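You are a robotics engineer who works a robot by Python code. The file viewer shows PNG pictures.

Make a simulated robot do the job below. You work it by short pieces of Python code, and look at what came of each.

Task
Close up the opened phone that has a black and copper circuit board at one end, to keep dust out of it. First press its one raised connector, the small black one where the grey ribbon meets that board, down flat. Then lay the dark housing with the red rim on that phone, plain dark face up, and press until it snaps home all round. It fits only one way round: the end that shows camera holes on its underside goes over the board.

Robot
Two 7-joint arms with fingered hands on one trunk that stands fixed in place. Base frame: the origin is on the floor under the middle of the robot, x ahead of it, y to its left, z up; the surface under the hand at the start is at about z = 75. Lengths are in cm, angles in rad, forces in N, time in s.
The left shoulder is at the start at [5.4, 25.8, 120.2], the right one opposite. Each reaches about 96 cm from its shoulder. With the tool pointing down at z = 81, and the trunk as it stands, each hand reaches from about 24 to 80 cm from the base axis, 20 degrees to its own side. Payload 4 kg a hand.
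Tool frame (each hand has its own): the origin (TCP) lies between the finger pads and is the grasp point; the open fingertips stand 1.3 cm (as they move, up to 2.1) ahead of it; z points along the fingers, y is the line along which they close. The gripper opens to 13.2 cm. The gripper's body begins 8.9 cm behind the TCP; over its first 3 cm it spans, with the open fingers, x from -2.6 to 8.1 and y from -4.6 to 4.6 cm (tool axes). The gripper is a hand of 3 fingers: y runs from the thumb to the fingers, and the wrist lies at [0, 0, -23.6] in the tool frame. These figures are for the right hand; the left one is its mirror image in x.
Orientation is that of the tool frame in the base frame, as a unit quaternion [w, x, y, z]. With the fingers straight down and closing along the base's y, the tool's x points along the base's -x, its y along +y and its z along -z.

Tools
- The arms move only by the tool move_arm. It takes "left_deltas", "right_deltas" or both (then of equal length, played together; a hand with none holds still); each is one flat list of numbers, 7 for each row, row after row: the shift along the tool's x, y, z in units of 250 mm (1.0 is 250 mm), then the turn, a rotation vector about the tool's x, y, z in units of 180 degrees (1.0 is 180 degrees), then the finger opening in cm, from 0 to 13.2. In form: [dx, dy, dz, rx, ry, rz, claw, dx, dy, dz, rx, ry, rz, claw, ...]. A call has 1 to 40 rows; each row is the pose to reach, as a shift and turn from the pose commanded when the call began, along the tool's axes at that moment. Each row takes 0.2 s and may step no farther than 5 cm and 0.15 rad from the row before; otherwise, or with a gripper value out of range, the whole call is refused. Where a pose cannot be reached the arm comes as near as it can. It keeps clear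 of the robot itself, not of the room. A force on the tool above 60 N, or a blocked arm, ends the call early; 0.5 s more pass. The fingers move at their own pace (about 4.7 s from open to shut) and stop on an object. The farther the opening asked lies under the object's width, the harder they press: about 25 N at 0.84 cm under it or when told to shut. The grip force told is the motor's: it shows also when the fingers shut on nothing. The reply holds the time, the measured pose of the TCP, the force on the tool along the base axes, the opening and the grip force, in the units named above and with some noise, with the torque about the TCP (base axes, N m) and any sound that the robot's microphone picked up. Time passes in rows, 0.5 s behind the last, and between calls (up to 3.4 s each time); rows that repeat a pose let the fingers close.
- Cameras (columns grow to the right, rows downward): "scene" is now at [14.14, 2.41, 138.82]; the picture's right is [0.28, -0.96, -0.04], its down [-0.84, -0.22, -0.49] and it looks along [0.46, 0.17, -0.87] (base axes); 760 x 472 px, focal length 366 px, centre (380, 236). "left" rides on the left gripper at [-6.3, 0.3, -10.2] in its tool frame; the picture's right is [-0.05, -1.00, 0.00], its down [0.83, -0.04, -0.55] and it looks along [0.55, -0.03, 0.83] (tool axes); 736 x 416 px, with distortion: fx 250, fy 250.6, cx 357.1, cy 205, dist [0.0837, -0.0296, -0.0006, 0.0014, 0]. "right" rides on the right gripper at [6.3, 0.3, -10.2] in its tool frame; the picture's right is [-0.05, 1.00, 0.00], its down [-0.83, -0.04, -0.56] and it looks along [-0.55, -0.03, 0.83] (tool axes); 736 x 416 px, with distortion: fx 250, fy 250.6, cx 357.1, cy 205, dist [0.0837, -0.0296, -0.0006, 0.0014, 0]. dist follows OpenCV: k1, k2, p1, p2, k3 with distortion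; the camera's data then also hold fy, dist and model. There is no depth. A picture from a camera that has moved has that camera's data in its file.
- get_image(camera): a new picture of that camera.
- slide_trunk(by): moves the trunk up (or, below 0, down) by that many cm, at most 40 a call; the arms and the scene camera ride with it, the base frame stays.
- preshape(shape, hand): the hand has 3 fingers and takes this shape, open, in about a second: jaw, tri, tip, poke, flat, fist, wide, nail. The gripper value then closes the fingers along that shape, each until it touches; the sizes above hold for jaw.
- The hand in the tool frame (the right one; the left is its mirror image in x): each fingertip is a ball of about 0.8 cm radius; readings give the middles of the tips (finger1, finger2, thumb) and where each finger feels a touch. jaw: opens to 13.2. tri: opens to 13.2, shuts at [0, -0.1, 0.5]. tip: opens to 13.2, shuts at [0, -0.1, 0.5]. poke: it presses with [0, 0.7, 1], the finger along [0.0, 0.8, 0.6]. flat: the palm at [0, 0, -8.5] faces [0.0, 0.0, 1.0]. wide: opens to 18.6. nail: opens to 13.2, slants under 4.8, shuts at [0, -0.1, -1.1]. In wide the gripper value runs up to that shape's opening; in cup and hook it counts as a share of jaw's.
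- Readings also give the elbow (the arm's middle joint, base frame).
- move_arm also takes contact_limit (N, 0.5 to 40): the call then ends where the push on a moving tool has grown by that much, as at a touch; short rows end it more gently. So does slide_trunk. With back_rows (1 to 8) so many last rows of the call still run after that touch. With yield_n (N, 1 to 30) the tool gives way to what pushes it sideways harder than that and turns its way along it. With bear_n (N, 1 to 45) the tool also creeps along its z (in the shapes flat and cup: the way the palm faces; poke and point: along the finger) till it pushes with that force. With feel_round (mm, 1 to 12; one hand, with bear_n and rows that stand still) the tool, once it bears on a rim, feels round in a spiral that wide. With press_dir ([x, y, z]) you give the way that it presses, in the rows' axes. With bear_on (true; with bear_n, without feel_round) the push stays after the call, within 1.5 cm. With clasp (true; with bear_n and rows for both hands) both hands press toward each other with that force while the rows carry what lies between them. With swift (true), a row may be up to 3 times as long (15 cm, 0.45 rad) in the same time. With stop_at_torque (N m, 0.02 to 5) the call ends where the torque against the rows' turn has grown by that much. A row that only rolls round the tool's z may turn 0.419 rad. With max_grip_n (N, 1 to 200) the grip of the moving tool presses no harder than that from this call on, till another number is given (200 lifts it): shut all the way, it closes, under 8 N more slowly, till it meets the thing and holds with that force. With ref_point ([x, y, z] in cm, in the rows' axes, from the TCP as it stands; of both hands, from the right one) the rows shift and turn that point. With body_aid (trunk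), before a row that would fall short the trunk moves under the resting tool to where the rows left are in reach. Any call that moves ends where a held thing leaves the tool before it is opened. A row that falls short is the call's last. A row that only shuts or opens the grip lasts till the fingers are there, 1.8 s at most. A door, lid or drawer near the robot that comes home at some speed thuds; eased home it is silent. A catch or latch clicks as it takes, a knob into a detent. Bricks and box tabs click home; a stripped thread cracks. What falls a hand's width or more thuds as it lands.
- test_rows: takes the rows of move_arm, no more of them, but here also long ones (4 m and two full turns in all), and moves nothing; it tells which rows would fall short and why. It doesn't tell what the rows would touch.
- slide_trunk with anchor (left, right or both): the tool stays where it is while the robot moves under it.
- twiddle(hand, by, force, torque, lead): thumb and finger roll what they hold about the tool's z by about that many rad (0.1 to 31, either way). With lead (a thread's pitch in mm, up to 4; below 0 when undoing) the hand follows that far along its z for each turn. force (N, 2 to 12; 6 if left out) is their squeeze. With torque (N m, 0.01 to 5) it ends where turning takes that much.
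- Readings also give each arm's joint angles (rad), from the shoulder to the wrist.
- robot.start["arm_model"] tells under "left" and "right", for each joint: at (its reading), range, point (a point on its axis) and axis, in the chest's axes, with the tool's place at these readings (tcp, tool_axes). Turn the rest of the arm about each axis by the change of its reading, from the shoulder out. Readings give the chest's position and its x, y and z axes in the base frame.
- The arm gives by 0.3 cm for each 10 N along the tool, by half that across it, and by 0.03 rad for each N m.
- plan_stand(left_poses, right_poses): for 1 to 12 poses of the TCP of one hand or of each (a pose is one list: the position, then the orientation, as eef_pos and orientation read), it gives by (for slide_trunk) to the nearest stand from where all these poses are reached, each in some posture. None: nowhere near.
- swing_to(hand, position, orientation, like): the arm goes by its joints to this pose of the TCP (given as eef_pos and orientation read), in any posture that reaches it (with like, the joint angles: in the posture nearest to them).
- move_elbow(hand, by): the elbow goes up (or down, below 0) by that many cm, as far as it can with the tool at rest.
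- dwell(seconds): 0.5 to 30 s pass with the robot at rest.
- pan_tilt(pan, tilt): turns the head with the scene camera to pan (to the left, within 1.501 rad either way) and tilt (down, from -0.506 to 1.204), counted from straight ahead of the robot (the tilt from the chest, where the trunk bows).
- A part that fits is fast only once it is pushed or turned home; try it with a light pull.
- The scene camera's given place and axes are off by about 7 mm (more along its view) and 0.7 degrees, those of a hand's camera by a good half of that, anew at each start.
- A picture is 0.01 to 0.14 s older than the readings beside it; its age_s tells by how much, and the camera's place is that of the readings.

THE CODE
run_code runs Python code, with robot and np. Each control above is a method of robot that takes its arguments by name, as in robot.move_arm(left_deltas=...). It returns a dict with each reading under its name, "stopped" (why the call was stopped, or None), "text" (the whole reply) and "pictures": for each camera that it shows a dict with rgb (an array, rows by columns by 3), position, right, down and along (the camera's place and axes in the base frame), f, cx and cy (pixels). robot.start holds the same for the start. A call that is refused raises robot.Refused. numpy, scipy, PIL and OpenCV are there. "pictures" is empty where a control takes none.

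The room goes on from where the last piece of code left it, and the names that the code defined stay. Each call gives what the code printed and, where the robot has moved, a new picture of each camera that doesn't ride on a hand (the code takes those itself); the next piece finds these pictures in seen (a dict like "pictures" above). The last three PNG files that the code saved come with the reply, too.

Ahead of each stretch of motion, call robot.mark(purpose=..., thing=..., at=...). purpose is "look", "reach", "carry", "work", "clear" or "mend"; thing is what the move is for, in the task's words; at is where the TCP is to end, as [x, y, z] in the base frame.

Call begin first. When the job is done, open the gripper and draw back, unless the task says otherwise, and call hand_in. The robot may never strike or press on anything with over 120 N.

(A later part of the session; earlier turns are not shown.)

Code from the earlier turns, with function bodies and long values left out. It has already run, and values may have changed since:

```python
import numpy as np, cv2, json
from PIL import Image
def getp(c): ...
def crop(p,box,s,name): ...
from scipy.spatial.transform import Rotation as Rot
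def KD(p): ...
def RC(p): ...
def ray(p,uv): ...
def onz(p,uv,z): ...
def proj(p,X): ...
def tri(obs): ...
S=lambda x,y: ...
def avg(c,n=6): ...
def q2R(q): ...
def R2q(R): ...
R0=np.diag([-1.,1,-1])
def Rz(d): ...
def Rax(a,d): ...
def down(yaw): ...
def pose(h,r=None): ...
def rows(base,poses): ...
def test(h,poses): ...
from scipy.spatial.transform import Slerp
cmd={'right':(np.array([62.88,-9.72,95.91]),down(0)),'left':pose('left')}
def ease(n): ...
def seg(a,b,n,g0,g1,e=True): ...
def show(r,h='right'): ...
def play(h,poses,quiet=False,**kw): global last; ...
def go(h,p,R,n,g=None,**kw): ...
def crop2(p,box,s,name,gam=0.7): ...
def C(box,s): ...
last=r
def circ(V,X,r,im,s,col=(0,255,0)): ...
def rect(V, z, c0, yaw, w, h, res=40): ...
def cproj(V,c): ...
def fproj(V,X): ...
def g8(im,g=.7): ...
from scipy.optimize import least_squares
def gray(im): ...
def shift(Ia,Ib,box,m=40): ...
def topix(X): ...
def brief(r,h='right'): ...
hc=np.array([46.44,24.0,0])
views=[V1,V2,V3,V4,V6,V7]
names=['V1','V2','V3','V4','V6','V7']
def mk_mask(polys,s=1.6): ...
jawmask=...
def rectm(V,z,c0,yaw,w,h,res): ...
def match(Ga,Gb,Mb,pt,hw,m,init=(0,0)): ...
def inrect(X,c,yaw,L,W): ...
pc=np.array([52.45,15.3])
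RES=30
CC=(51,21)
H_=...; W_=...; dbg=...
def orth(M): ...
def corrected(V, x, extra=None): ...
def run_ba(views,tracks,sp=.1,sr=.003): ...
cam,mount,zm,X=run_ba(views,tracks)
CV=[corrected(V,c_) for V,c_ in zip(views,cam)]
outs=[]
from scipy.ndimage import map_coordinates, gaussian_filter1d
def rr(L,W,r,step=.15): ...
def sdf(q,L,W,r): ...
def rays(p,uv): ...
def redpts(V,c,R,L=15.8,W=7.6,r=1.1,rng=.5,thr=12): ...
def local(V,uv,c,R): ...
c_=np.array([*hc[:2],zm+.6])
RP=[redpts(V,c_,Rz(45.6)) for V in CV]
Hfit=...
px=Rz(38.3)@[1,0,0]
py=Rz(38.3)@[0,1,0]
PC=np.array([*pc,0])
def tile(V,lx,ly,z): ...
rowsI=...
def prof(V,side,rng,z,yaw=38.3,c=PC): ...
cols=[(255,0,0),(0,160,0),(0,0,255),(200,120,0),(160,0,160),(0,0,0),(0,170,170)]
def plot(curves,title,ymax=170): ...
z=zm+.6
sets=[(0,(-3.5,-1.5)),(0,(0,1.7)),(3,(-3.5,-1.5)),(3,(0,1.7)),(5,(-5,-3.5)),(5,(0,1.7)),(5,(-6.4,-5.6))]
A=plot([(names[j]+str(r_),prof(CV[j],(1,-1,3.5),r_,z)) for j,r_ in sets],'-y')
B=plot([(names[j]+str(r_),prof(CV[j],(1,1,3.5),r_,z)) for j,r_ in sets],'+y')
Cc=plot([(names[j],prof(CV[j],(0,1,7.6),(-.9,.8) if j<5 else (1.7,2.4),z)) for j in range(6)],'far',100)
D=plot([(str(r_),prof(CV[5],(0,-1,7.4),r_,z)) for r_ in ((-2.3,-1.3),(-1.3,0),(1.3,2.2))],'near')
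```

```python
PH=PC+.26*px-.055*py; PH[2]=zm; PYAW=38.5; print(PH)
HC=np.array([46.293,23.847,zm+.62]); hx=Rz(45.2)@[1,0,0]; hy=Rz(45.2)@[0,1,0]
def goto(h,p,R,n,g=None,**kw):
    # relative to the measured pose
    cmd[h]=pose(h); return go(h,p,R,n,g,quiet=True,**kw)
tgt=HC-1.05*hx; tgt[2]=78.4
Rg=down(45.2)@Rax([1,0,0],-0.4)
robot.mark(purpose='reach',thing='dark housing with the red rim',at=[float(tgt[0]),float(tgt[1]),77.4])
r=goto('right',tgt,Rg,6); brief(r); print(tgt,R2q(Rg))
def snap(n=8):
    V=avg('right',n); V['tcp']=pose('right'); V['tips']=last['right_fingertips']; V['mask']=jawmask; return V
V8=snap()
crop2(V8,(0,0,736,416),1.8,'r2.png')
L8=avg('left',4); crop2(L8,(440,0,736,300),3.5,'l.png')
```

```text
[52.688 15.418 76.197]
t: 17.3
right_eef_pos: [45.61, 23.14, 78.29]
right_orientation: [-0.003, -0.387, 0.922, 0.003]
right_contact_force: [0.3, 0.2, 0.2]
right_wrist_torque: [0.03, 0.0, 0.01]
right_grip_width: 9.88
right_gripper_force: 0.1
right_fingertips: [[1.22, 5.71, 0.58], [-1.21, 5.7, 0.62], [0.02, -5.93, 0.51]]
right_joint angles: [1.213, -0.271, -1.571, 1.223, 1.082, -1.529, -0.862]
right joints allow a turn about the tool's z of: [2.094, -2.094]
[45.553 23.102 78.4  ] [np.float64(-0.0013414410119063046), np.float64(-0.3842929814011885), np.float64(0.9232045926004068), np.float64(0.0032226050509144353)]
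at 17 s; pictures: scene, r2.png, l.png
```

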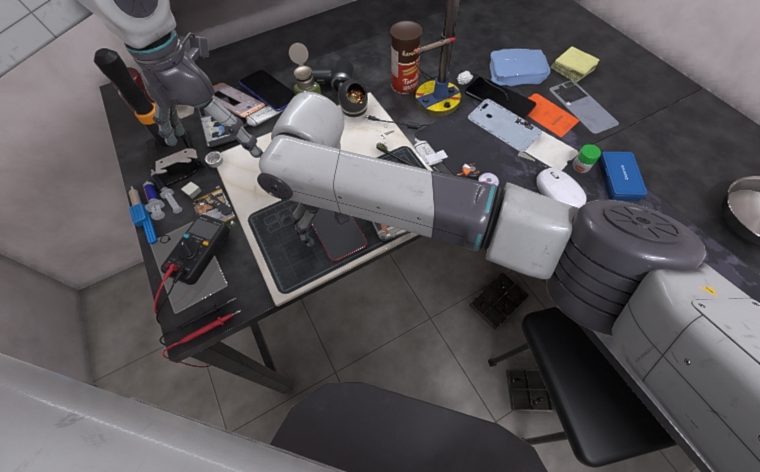

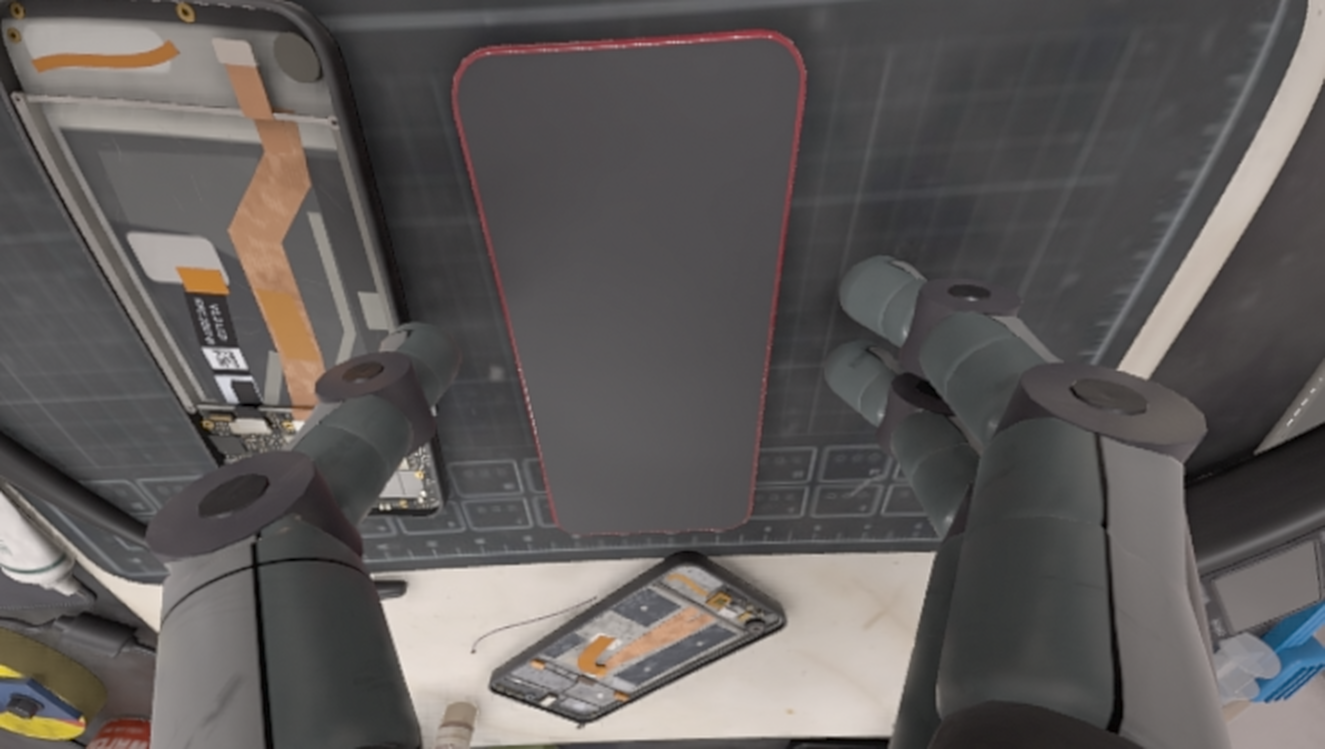

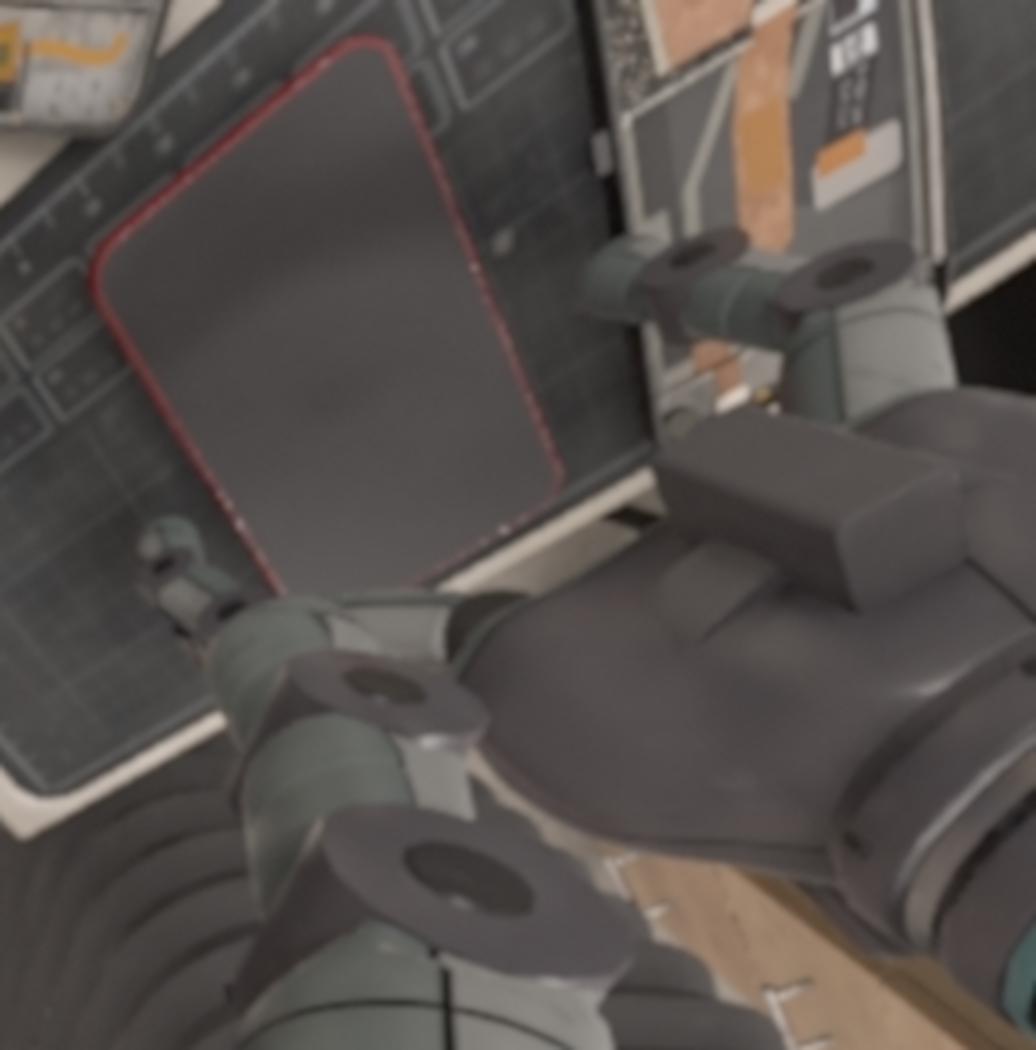

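```python
cmd['right']=pose('right'); p0=cmd['right'][0].copy()
poses=[(np.array([tgt[0],tgt[1],z]),Rg,8.8) for z in (78.0,77.75,77.6,77.5,77.42,77.34,77.26,77.18,77.1,77.02)]
r=play('right',poses,quiet=True,contact_limit=2.5); brief(r)
V9=snap()
crop2(V9,(0,0,736,416),1.8,'r2.png')
```

```text
t: 19.4
right_eef_pos: [45.63, 23.08, 77.28]
right_orientation: [-0.002, -0.384, 0.923, 0.003]
right_contact_force: [0.6, -0.5, 0.3]
right_wrist_torque: [0.01, 0.02, 0.01]
right_grip_width: 8.75
right_gripper_force: 0.0
right_fingertips: [[1.23, 5.18, 0.5], [-1.17, 5.19, 0.43], [0.02, -5.33, 0.35]]
right_touch: [-, [-1.3, 5.51, 1.4], -]
right_joint angles: [1.201, -0.276, -1.58, 1.203, 1.075, -1.513, -0.864]
right joints allow a turn about the tool's z of: [2.094, -2.094]
stopped in row 8 (right hand): the force on the tool changed by as much as was asked; the commanded pose now lies on the row's line, as far along as the tool got
at 19 s; pictures: scene, r2.png
```

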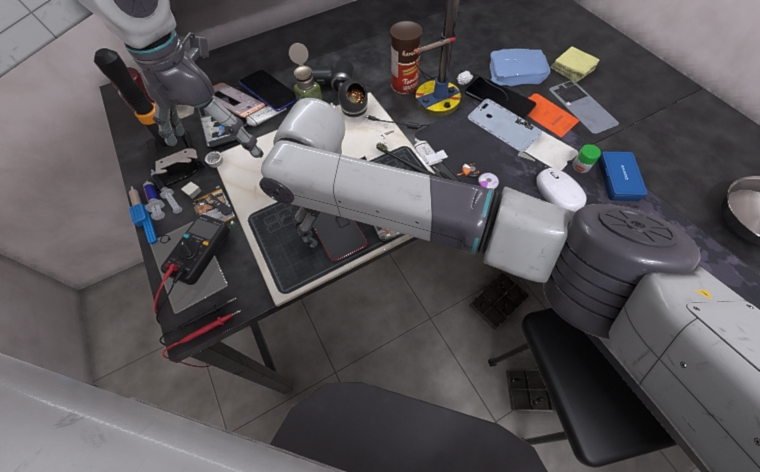

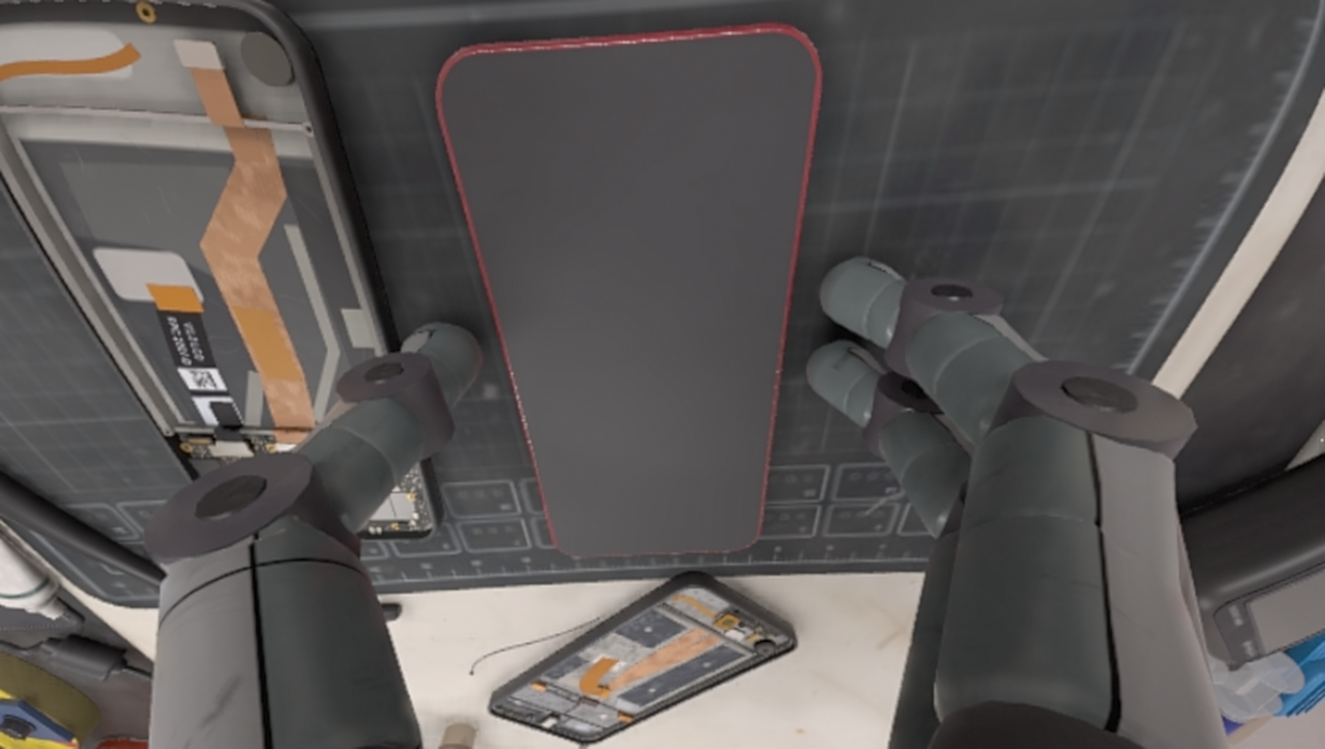

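```python
p0,Rc=cmd['right']
r=play('right',[(p0+[0,0,.02],Rc,7.0)]*4,quiet=True,max_grip_n=8); brief(r)
V10=snap()
crop2(V10,(0,0,736,416),1.8,'r2.png')
```

```text
t: 21.6
right_eef_pos: [45.5, 23.03, 77.43]
right_orientation: [-0.002, -0.383, 0.924, 0.002]
right_contact_force: [0.5, 1.0, 1.6]
right_mean force: [0.18, 0.88, 1.51]
right_wrist_torque: [0.02, -0.05, 0.0]
right_grip_width: 7.16
right_gripper_force: 4.5
right_fingertips: [[1.18, 4.3, 0.64], [-1.16, 4.31, 0.53], [0.03, -4.63, 0.4]]
right_touch: [[1.13, 3.71, 0.81], [-1.18, 3.69, 0.77], [-0.01, -3.97, 0.84]]
right_joint angles: [1.201, -0.274, -1.58, 1.208, 1.073, -1.515, -0.86]
right joints allow a turn about the tool's z of: [2.094, -2.094]
at 22 s; pictures: scene, r2.png
```

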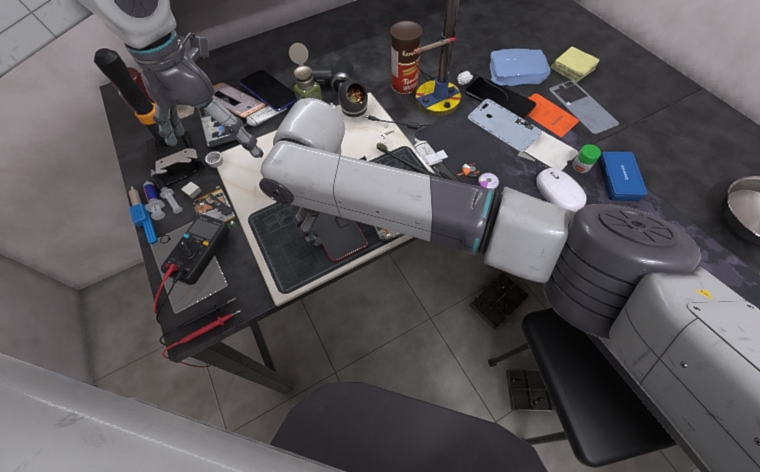

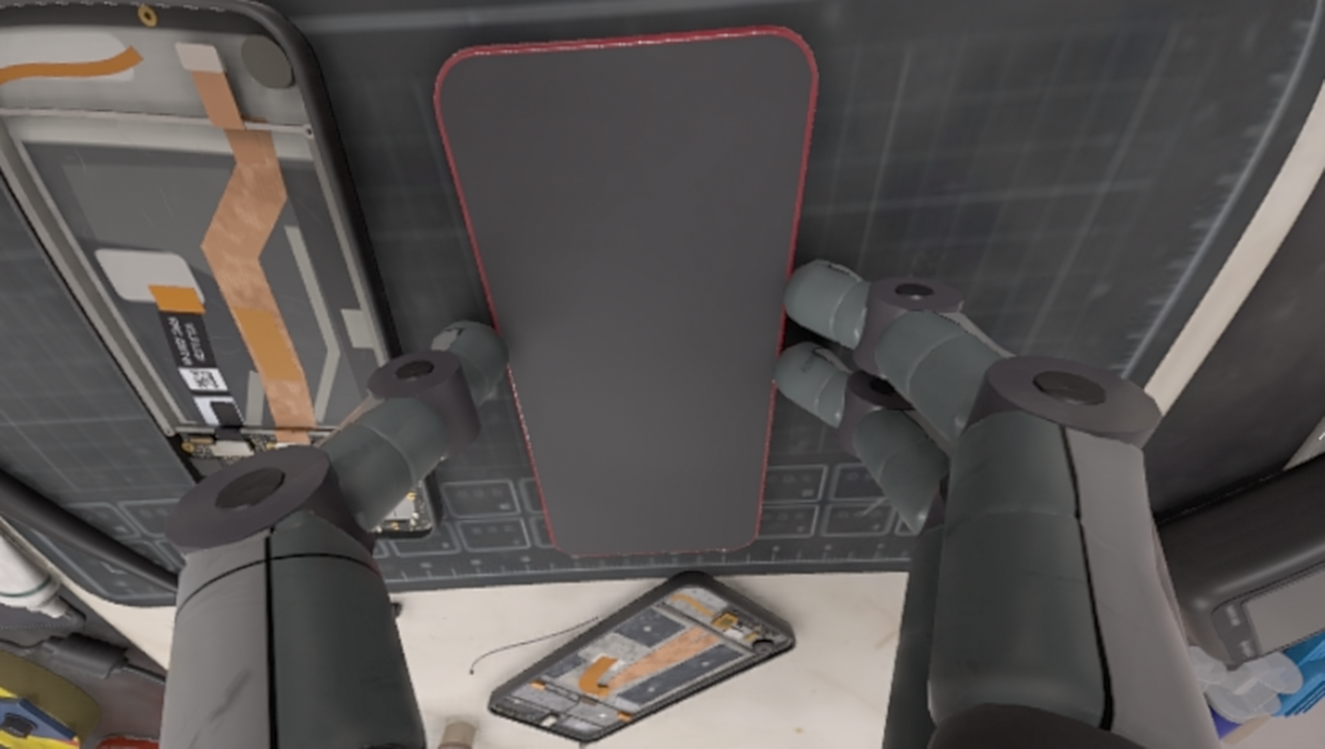

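```python
p0,Rc=cmd['right']
robot.mark(purpose='carry',thing='dark housing with the red rim',at=list(map(float,p0+[0,0,1.6])))
r=play('right',[(p0+[0,0,z],Rc,7.0) for z in (.2,.6,1.2,1.6)],quiet=True); brief(r)
V11=snap()
crop2(V11,(0,0,736,416),1.8,'r2.png')
```

```text
t: 22.8
right_eef_pos: [45.6, 23.23, 78.93]
right_orientation: [-0.002, -0.383, 0.924, 0.002]
right_contact_force: [0.3, -0.1, -0.7]
right_wrist_torque: [-0.02, 0.03, 0.03]
right_grip_width: 6.92
right_gripper_force: 0.1
right_fingertips: [[1.23, 4.24, 0.6], [-1.22, 4.13, 0.56], [0.05, -4.44, 0.36]]
right_joint angles: [1.216, -0.269, -1.559, 1.234, 1.082, -1.545, -0.852]
right joints allow a turn about the tool's z of: [2.094, -2.094]
stopped in row 4 (right hand): the held thing left the tool; the commanded pose is now the measured one
at 23 s; pictures: scene, r2.png
```

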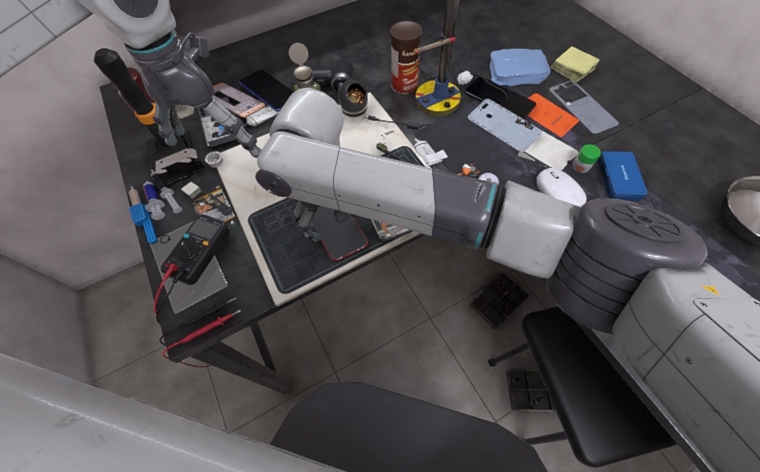

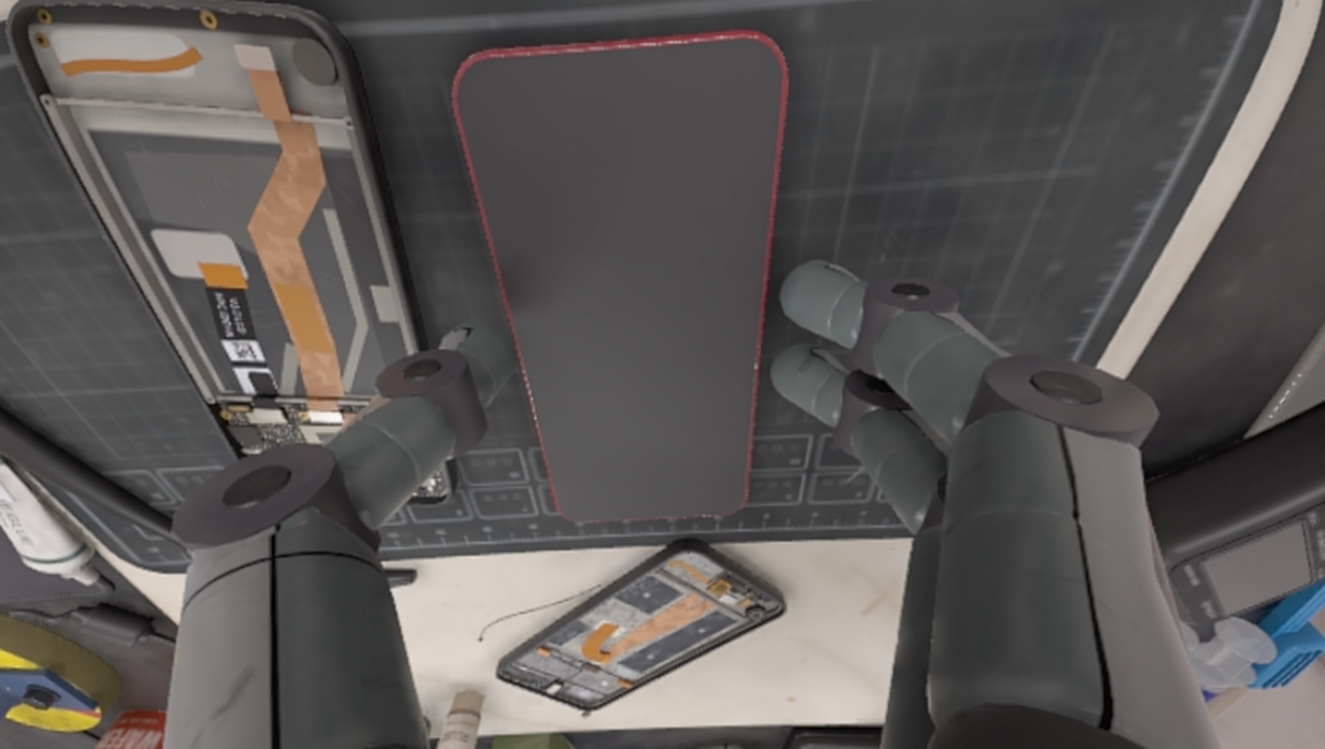

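```python
XXm=dbg[0][2](*np.meshgrid(np.arange(W_),np.arange(H_)))
def regmask(excl):
    reg=inrect(XXm,(50.4,21.6),44.5,19.5,38)
    for c__,yw,L,W in excl: reg&=~inrect(XXm,c__,yw,L,W)
    return reg
reg0=regmask([(PH,38.5,17.8,9.2),(HC,45.2,18,9.6)])
REFS=[]
def addref(V,reg):
    G,M,f=rectm(V,zm,CC,43,44,26,RES); hw=16
    mk=(reg&(cv2.erode(M.astype(np.uint8),np.ones((2*hw+3,)*2,np.uint8))>0)).astype(np.uint8)
    pts=cv2.goodFeaturesToTrack(cv2.GaussianBlur(G,(0,0),1.5),400,0.003,18,mask=mk,blockSize=9)[:,0].astype(int)
    REFS.append((G,pts,f))
for j in (0,3,5): addref(CV[j],reg0)
def locate(V,x0=None,verbose=True,occ=None):
    x=mount.copy() if x0 is None else x0.copy()
    for it,m in enumerate((14,4)):
        W=corrected(V,x)
        if occ is not None: W['mask']=V['mask']&occ
        G,M,_=rectm(W,zm,CC,43,44,26,RES); Xs=[];uv=[]
        for Gr,pts,f in REFS:
            for pt in pts:
                mm=match(Gr,G,M,pt,16,m)
                if mm: Xs.append(f(*pt)); uv.append(fproj(W,f(*mm[0]))[0])
        Xs=np.array(Xs);uv=np.array(uv)
        s=least_squares(lambda x:(fproj(corrected(V,x),Xs)-uv).ravel(),x,loss='soft_l1',f_scale=.2,x_scale=[.01]*3+[.1]*3)
        s=least_squares(lambda x:(fproj(corrected(V,x),Xs)-uv).ravel(),s.x,loss='cauchy',f_scale=.2,x_scale=[.01]*3+[.1]*3); x=s.x
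    if verbose: print('n',len(Xs),'med',np.median(np.abs(s.fun)).round(3),'dx',x-mount)
    return corrected(V,x)
jaw7=jawmask&mk_mask([[(150,749),(160,500),(230,455),(320,440),(362,385),(380,355),(425,340),(445,315),(490,315),(520,345),(490,430),(395,530),(450,749)],[(870,749),(900,560),(920,510),(835,430),(765,385),(770,345),(800,330),(772,300),(790,258),(840,255),(960,285),(1000,350),(1100,355),(1170,400),(1240,749)]],1.8)
V9['mask']=V10['mask']=V11['mask']=jaw7
C8,C9,C10,C11=[locate(V) for V in (V8,V9,V10,V11)]
def flatfit(V,c,yaw,z):
    rp=redpts(V,np.array([c[0],c[1],z]),Rz(yaw),15.7,7.56,1.08)
    s=least_squares(lambda x:sdf(local(V,[o[1] for o in rp],np.array([x[0],x[1],z]),Rz(x[2])),*x[3:6]),[*c[:2],yaw,15.7,7.5,1.0],loss='soft_l1',f_scale=.02); return s.x
for V in (CV[5],C8,C9,C10,C11): h11=flatfit(V,HC,45.2,zm+.6); print(h11)
```

```text
n 243 med 0.043 dx [ 0.002  0.002 -0.001 -0.059 -0.075 -0.027]
n 178 med 0.046 dx [ 0.     0.002 -0.     0.114 -0.165  0.041]
n 182 med 0.048 dx [-0.001  0.002  0.     0.09  -0.104  0.168]
n 223 med 0.048 dx [ 0.     0.    -0.001 -0.169 -0.063 -0.092]
[46.304 23.859 45.198 15.706  7.568  1.077]
[46.313 23.864 45.211 15.72   7.572  1.075]
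[46.317 23.866 45.218 15.728  7.571  1.067]
[46.315 23.852 45.204 15.741  7.572  1.071]
[46.406 23.762 45.492 15.726  7.57   1.069]
at 23 s; pictures: none, as the robot has not moved
```

```python
tg=np.array([45.68,22.97,77.3]); Rg=down(45.5)@Rax([1,0,0],-1.2)
robot.mark(purpose='mend',thing='dark housing with the red rim: grip it lower',at=list(map(float,tg)))
cmd['right']=pose('right')
poses=seg(cmd['right'],(np.array([*tg[:2],78.3]),Rg),3,8.3,8.3,e=False)+[(np.array([*tg[:2],z]),Rg,8.3) for z in (78.05,77.8,77.6,77.45,77.35,77.25,77.2,77.2)]
r=play('right',poses,quiet=True,contact_limit=9); brief(r)
V12=snap(4)
crop2(V12,(180,90,580,300),3.2,'r2.png')
```

```text
t: 25.2
right_eef_pos: [45.63, 22.92, 77.27]
right_orientation: [-0.001, -0.388, 0.921, 0.008]
right_contact_force: [0.2, 1.9, 2.5]
right_wrist_torque: [-0.06, -0.04, 0.02]
right_grip_width: 8.2
right_gripper_force: 0.1
right_fingertips: [[1.26, 4.89, 0.65], [-1.25, 4.9, 0.57], [-0.01, -4.99, 0.36]]
right_touch: [[1.28, 5.25, 1.47], -, [0.11, -5.6, 1.29]]
right_joint angles: [1.196, -0.262, -1.573, 1.218, 1.072, -1.51, -0.876]
right joints allow a turn about the tool's z of: [2.094, -2.094]
at 25 s; pictures: scene, r2.png
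```

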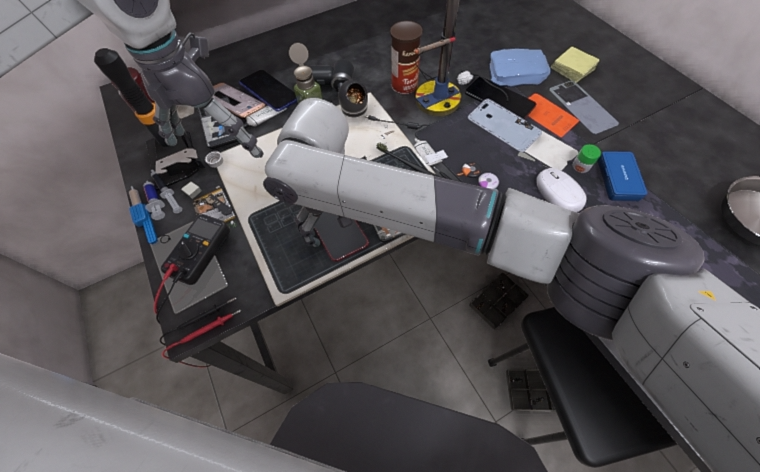

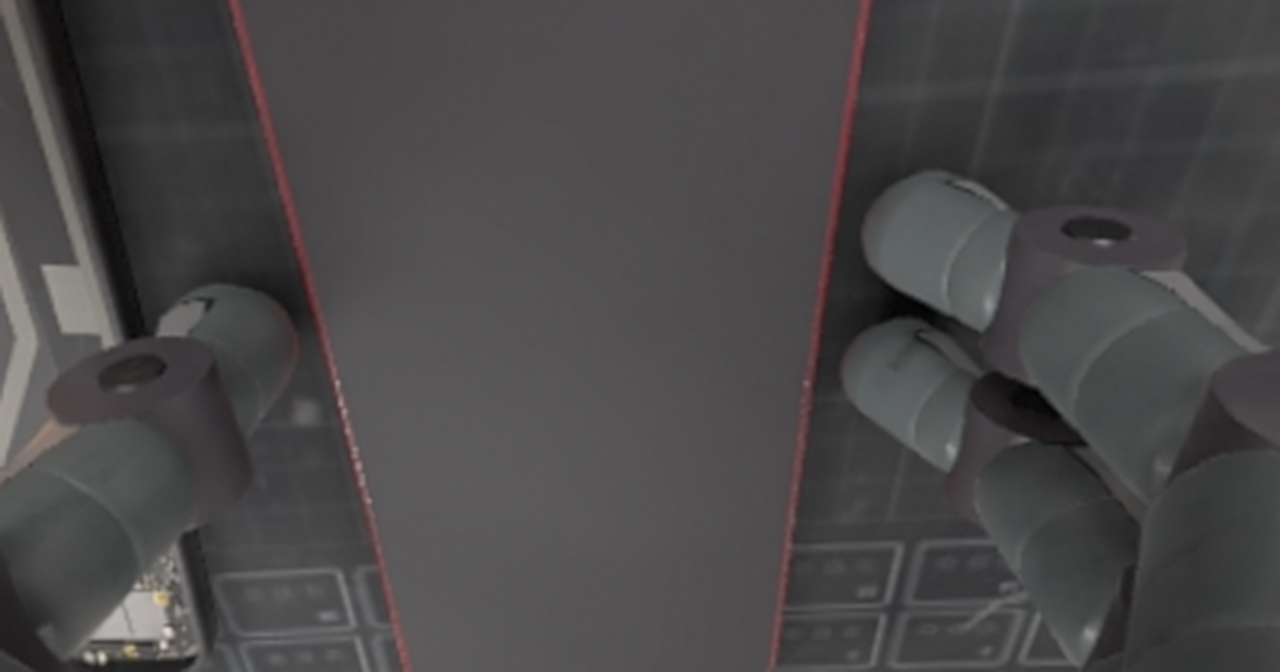

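```python
p0,Rc=cmd['right']
r=play('right',[(p0,Rc,6.2)]*5,quiet=True,max_grip_n=9,bear_n=5); brief(r)
V13=snap(4)
crop2(V13,(180,90,580,300),3.2,'r2.png')
```

```text
t: 27.1
right_eef_pos: [45.65, 22.9, 77.28]
right_orientation: [-0.002, -0.388, 0.922, 0.008]
right_contact_force: [1.1, 0.4, 6.3]
right_mean force: [0.07, -0.19, 4.98]
right_wrist_torque: [-0.05, -0.01, 0.0]
right_grip_width: 7.09
right_gripper_force: 5.4
right_fingertips: [[1.22, 4.18, 0.55], [-1.23, 4.19, 0.44], [-0.02, -4.65, 0.43]]
right_touch: [[1.18, 3.91, 1.02], [-1.14, 3.66, 0.84], [0.06, -4.31, 0.83]]
right_joint angles: [1.196, -0.262, -1.571, 1.218, 1.07, -1.51, -0.876]
right joints allow a turn about the tool's z of: [2.094, -2.094]
at 27 s; pictures: scene, r2.png
```

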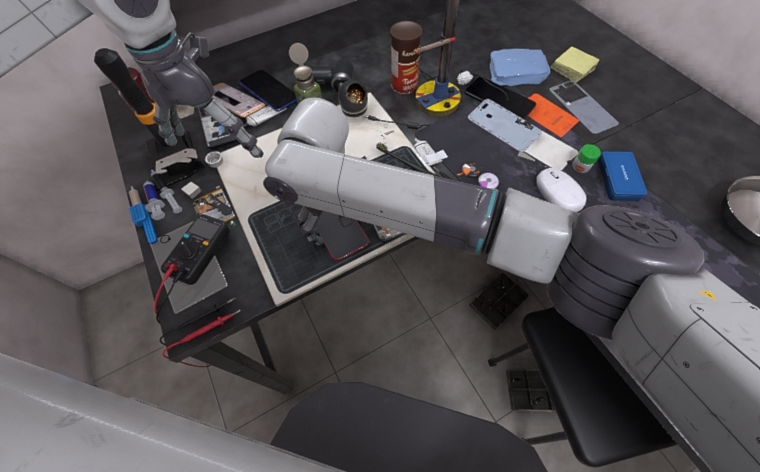

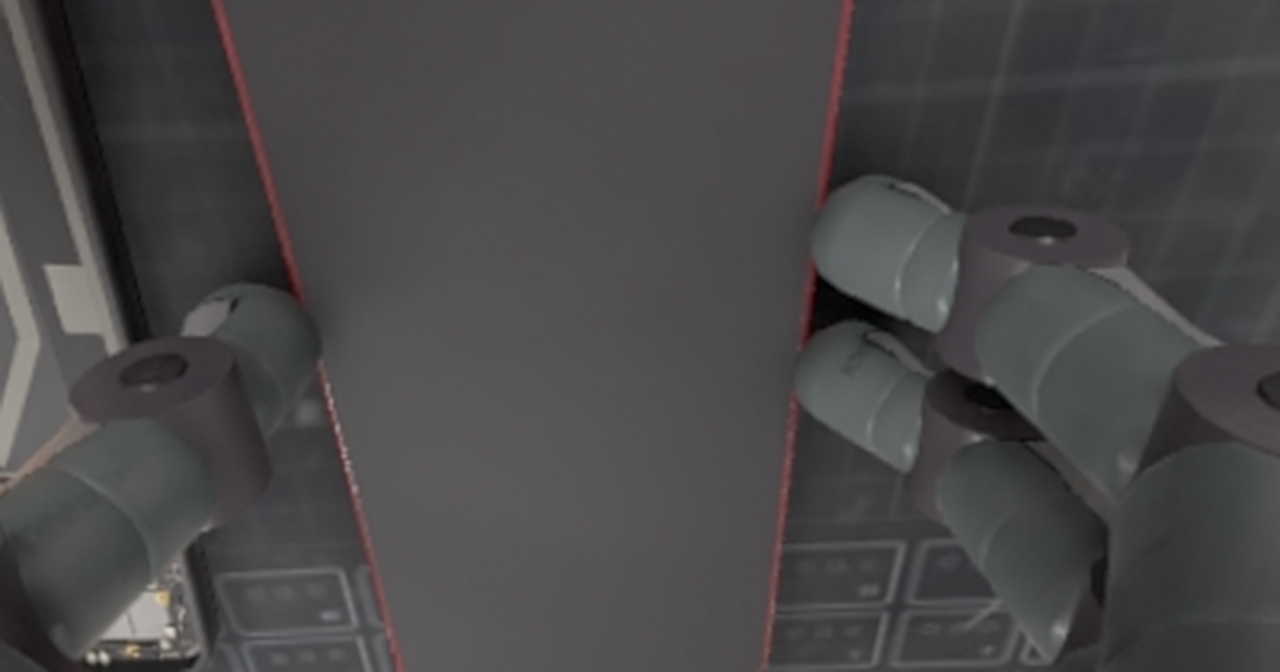

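```python
p0,Rc=cmd['right']
robot.mark(purpose='carry',thing='dark housing with the red rim',at=list(map(float,p0+[0,0,1.2])))
r=play('right',[(p0+[0,0,z],Rc,6.2) for z in (.15,.35,.6,.9,1.2)],quiet=True); brief(r)
V14=snap(4)
crop2(V14,(0,0,736,416),1.8,'r2.png')
```

```text
t: 28.5
right_eef_pos: [45.66, 22.78, 78.32]
right_orientation: [-0.003, -0.388, 0.922, 0.008]
right_contact_force: [-0.2, -0.4, -0.5]
right_wrist_torque: [0.03, -0.01, 0.02]
right_grip_width: 7.09
right_gripper_force: 5.5
right_fingertips: [[1.21, 4.21, 0.64], [-1.23, 4.19, 0.44], [-0.02, -4.65, 0.43]]
right_touch: [[1.18, 3.64, 0.84], [-1.1, 3.67, 0.88], [-0.02, -4.14, 0.69]]
right_joint angles: [1.204, -0.255, -1.559, 1.239, 1.077, -1.529, -0.869]
right joints allow a turn about the tool's z of: [2.269, -2.094]
at 28 s; pictures: scene, r2.png
```

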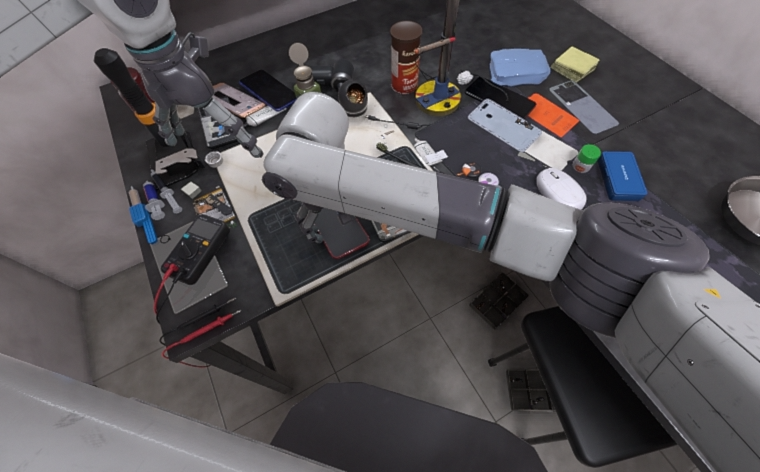

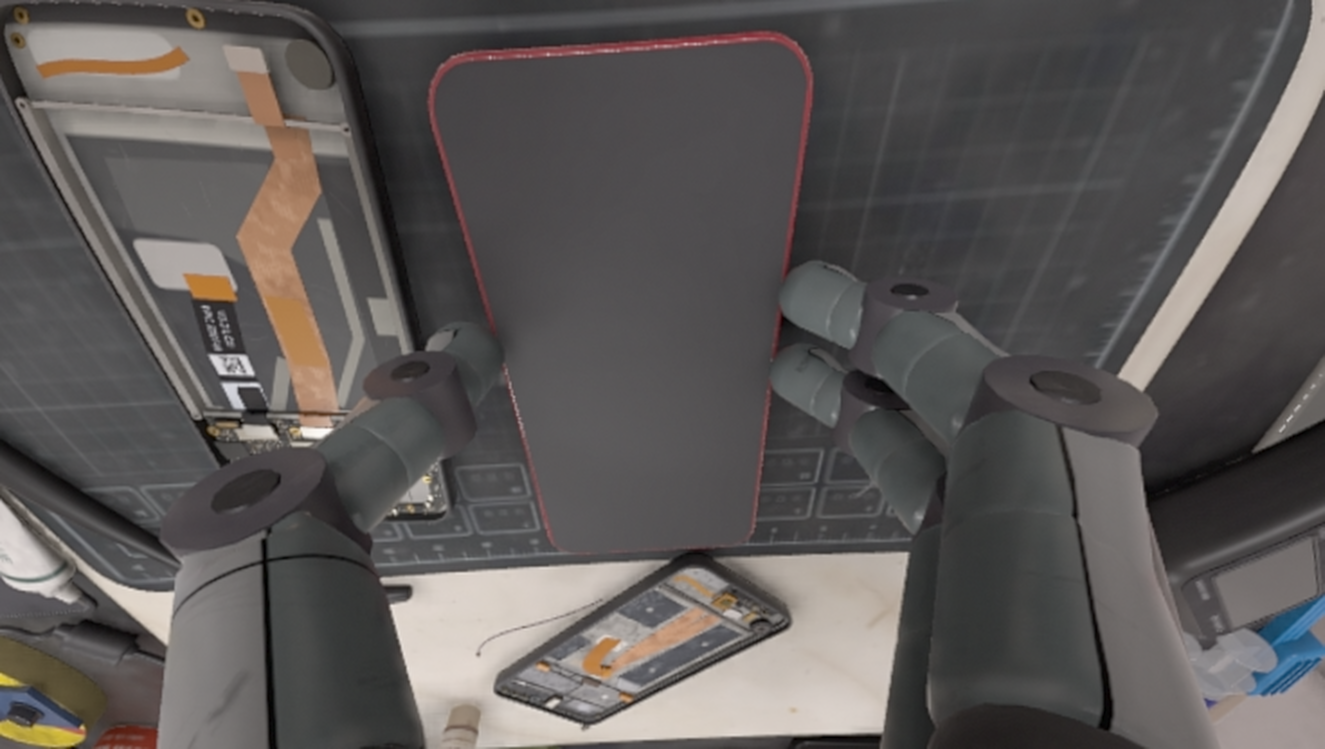

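```python
HL,HW,HR=15.735,7.572,1.07
def hfit(V,c,R):
    for it in range(2):
        rp=redpts(V,c,R,HL,HW,HR); uv=[o[1] for o in rp]
        s=least_squares(lambda x:sdf(local(V,uv,c+x[:3],R@Rot.from_rotvec(x[3:]).as_matrix()),HL,HW,HR),np.zeros(6),loss='soft_l1',f_scale=.02)
        c=c+s.x[:3]; R=R@Rot.from_rotvec(s.x[3:]).as_matrix()
    return c,R,np.std(s.fun)
# camera in the tool frame (mean of the readings, with the mount correction)
Ts=[(V['tcp'][1].T@(corrected(V,mount)['position']-V['tcp'][0]),RC(corrected(V,mount))@V['tcp'][1]) for V in views+[V8,V9,V10,V11]]
CT=np.mean([t[0] for t in Ts],0); CR=orth(np.mean([t[1] for t in Ts],0)); print(CT)
def intool(V):
    W=dict(V); W['position']=CT; W['right'],W['down'],W['along']=CR; W['mask']=jaw7; return W
def inhand(V,pr=True):
    c,R,sd=hfit(intool(V),np.array([-1.1,-.2,.5]),R0.copy())
    if pr: print('in hand',c,Rot.from_matrix(R0.T@R).as_rotvec(degrees=True),round(sd,3))
    return c,R
V15=snap(6)
for V in (V10,V13,V14,V15): Hc,HRm=inhand(V)
print(robot.get_image(camera='left')['taken'])
L15=avg('left',3); crop2(L15,(0,0,736,416),1.6,'l.png')
```

```text
[  6.365   0.342 -10.152]
in hand [-1.136 -0.032  0.591] [-0.332 -0.045  0.12 ] 0.006
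in hand [-1.221 -0.114  0.538] [-1.014  0.169  0.07 ] 0.005
in hand [-1.217 -0.135  0.636] [-0.786  1.051  0.049] 0.007
in hand [-1.218 -0.135  0.636] [-0.763  1.062  0.049] 0.007
at 28 s; pictures: l.png
```

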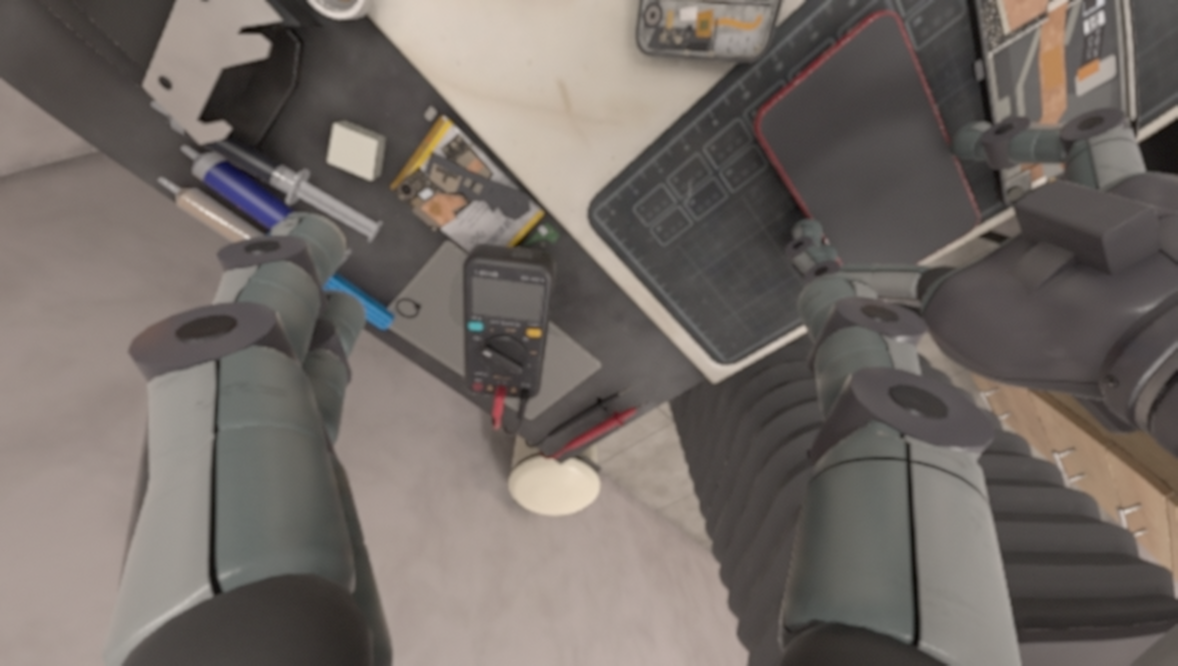

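```python
r=robot.dwell(seconds=2); last=r; brief(r)
V16=snap(6)
Hc,HRm=inhand(V16)
```

```text
t: 30.5
right_eef_pos: [45.65, 22.8, 78.33]
right_orientation: [-0.003, -0.388, 0.922, 0.008]
right_contact_force: [0.3, 1.6, -0.4]
right_mean force: [0.02, 0.12, -0.05]
right_wrist_torque: [0.01, -0.01, -0.01]
right_grip_width: 7.09
right_gripper_force: 5.2
right_fingertips: [[1.21, 4.21, 0.64], [-1.23, 4.19, 0.44], [-0.02, -4.65, 0.43]]
right_touch: [[1.22, 3.56, 0.79], [-1.16, 3.62, 0.88], [-0.08, -4.08, 0.66]]
right_joint angles: [1.204, -0.257, -1.559, 1.237, 1.077, -1.529, -0.869]
in hand [-1.217 -0.141  0.635] [-0.513  1.092  0.041] 0.006
at 30 s; pictures: scene
```

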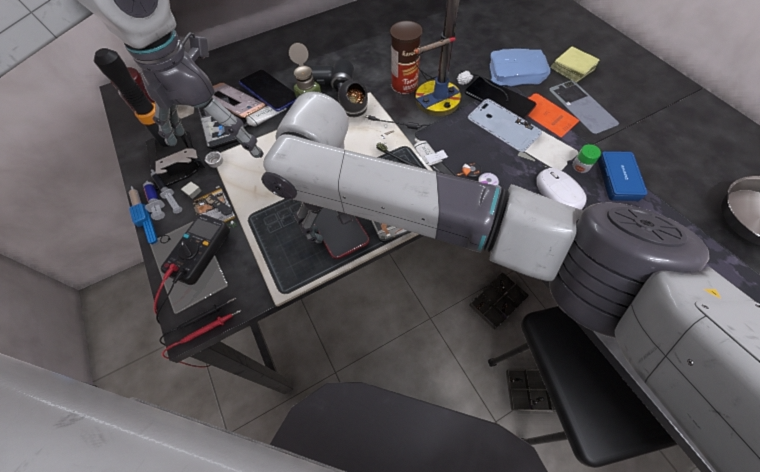

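```python
Lm=mk_mask([[(775,666),(795,500),(815,440),(795,290),(830,268),(870,285),(930,320),(960,380),(1000,430),(1025,666)]])
body=np.array([[x,y,1.2] for x in (-9.1,-6,-1.2,3.5,6.7) for y in (-4,0,3.7)])
extra=np.array([[0,-7.5,-4],[0,7.5,-4],[8.5,0,-10],[8.5,2,-13],[8.5,-2,-13],[0,-5.8,1]])
lt=[np.array([46.8,34.6,93.3]),np.array([46.8,35,99])]
best=[]
for x in np.arange(42,52,1.):
  for y in np.arange(18,28,1.):
    for z in (84,85,86,87,88):
      for az in (50,65,80,95,110):
        for tl in (55,60,65,70,75):
            R=Rax([np.sin(np.radians(az)),-np.cos(np.radians(az)),0],tl)@down(45)
            p=np.array([x,y,z]); B=p+body@R.T; E=p+extra@R.T
            d=L15['position']-B; gz=np.degrees(np.arcsin(d@R[:,2]/np.linalg.norm(d,axis=1)))
            if gz.min()<22: continue
            if min(B[:,2].min(),E[:,2].min())<79.5: continue
            if min(np.linalg.norm(np.vstack([B,E])-l,axis=1).min() for l in lt)<5.5: continue
            uv=fproj(L15,B)
            if uv.min()<3 or uv[:,0].max()>732 or uv[:,1].max()>412: continue
            vis=(Lm[uv[:,1].astype(int),uv[:,0].astype(int)]>0).mean()
            if vis>.9: best.append((tl,-gz.min(),x,y,z,az,vis)); break
best.sort(); print(np.array(best[:14]))
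```

```text
[]
at 30 s; pictures: none, as the robot has not moved
```

```python
best=[]
for x in np.arange(41,52,1.):
  for y in np.arange(18,28,1.):
    for z in (84,85,86,87,88):
      for az in (50,65,80,95,110):
        for tl in (55,60,65,70,75,80):
            R=Rax([np.sin(np.radians(az)),-np.cos(np.radians(az)),0],tl)@down(45)
            p=np.array([x,y,z]); B=p+body@R.T; E=p+extra@R.T
            d=L15['position']-B; gz=np.degrees(np.arcsin(d@R[:,2]/np.linalg.norm(d,axis=1)))
            if gz[:6].mean()<24: continue
            if min(B[:,2].min(),E[:,2].min())<79: continue
            cl=min(np.linalg.norm(np.vstack([B,E])-l,axis=1).min() for l in lt)
            if cl<5: continue
            uv=fproj(L15,B); ok=(uv.min(1)>2)&(uv[:,0]<733)&(uv[:,1]<413)
            ok[ok]=Lm[uv[ok,1].astype(int),uv[ok,0].astype(int)]>0
            if ok[:6].all(): best.append((tl,-gz[:6].mean(),x,y,z,az,ok.mean(),cl,B[:,2].min())); break
best.sort(); bb=np.array(best); print(bb[:10]); print(bb[bb[:,6]>.85][:12])
print((Rax([np.sin(np.radians(80)),-np.cos(np.radians(80)),0],60)@down(45))[:,2])
```

```text
[[ 60.    -24.383  41.     18.     87.     95.      0.8    10.988  80.017]
 [ 65.    -30.056  42.     23.     87.     80.      0.667   7.383  79.439]
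 [ 65.    -29.049  41.     20.     88.     95.      0.6     9.82   80.813]
 [ 65.    -28.62   41.     19.     87.     95.      0.6    10.641  79.813]
 [ 65.    -28.372  43.     24.     87.     80.      0.667   6.258  79.439]
 [ 65.    -28.173  42.     21.     88.     95.      0.6     8.732  80.813]
 [ 65.    -27.753  42.     20.     87.     95.      0.733   9.541  79.813]
 [ 65.    -27.566  41.     21.     88.     95.      0.6     8.861  80.813]
 [ 65.    -27.207  41.     20.     87.     95.      0.6     9.66   79.813]
 [ 65.    -27.166  43.     22.     88.     95.      0.667   7.749  80.813]]
[[ 70.    -25.417  43.     18.     86.    110.      0.933  11.053  79.522]
 [ 70.    -25.017  44.     19.     86.    110.      0.933  10.236  79.522]
 [ 70.    -24.654  45.     21.     87.    110.      0.933   8.581  80.522]
 [ 70.    -24.537  45.     20.     86.    110.      0.933   9.561  79.522]
 [ 75.    -28.727  44.     20.     86.    110.      0.867   9.807  79.453]
 [ 75.    -28.306  45.     21.     86.    110.      0.867   9.172  79.453]]
[ 0.15   0.853 -0.5  ]
at 30 s; pictures: none, as the robot has not moved
```

```python
az,tl=100,68; pv=np.array([45,21,87.]); Rv=Rax([np.sin(np.radians(az)),-np.cos(np.radians(az)),0],tl)@down(45)
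cmd['right']=pose('right'); p0,Rc=cmd['right']; n=16
sm=lambda t:(lambda u:u*u*(3-2*u))(np.clip(t,0,1))
sl=Slerp([0,1],Rot.from_matrix([Rc,Rv])); poses=[]
for t in np.arange(1,n+1)/n:
    p=p0+(pv-p0)*sm(t); p[2]=p0[2]+(pv[2]-p0[2])*sm(t/.8)
    poses.append((p,sl(sm((t-.06)/.94)).as_matrix(),6.2))
print([round((p+np.vstack([body,extra])@R.T)[:,2].min(),1) for p,R,g in poses])
t_=test('right',poses)
if 'every row is in reach' in t_['text']:
    robot.mark(purpose='look',thing='underside of the dark housing: which end has the camera holes',at=list(map(float,pv)))
    r=play('right',poses,quiet=True); brief(r)
    L17=avg('left',8); crop2(L17,(460,0,736,260),4,'l.png')
    V17=snap(6); inhand(V17); crop2(V17,(0,0,736,416),1.4,'r2.png')
```

```text
[np.float64(77.2), np.float64(77.5), np.float64(77.8), np.float64(78.2), np.float64(78.5), np.float64(78.9), np.float64(79.2), np.float64(79.6), np.float64(79.8), np.float64(80.1), np.float64(80.3), np.float64(80.3), np.float64(80.2), np.float64(80.0), np.float64(80.0), np.float64(79.9)]
right every row is in reach
right fingertips at the last pose, as now bent (base frame): [[41.4, 22.0, 89.3], [43.3, 22.7, 90.6], [47.9, 20.4, 83.2]]
t: 34.1
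right_eef_pos: [44.97, 20.98, 86.94]
right_orientation: [0.12, -0.314, 0.766, 0.548]
right_contact_force: [-1.2, 0.1, 0.3]
right_wrist_torque: [0.02, -0.02, 0.01]
right_grip_width: 7.09
right_gripper_force: 5.2
right_fingertips: [[1.21, 4.21, 0.64], [-1.16, 4.08, 0.46], [-0.02, -4.65, 0.43]]
right_touch: [[1.24, 3.56, 0.73], [-1.05, 3.55, 0.97], [0.0, -4.14, 0.67]]
right_joint angles: [0.763, 0.269, -1.066, 1.754, 1.473, -0.866, -1.436]
right joints allow a turn about the tool's z of: [4.538, -1.571]
in hand [-1.222 -0.15   0.588] [ 0.065  0.608 -0.   ] 0.02
at 34 s; pictures: scene, l.png, r2.png
```

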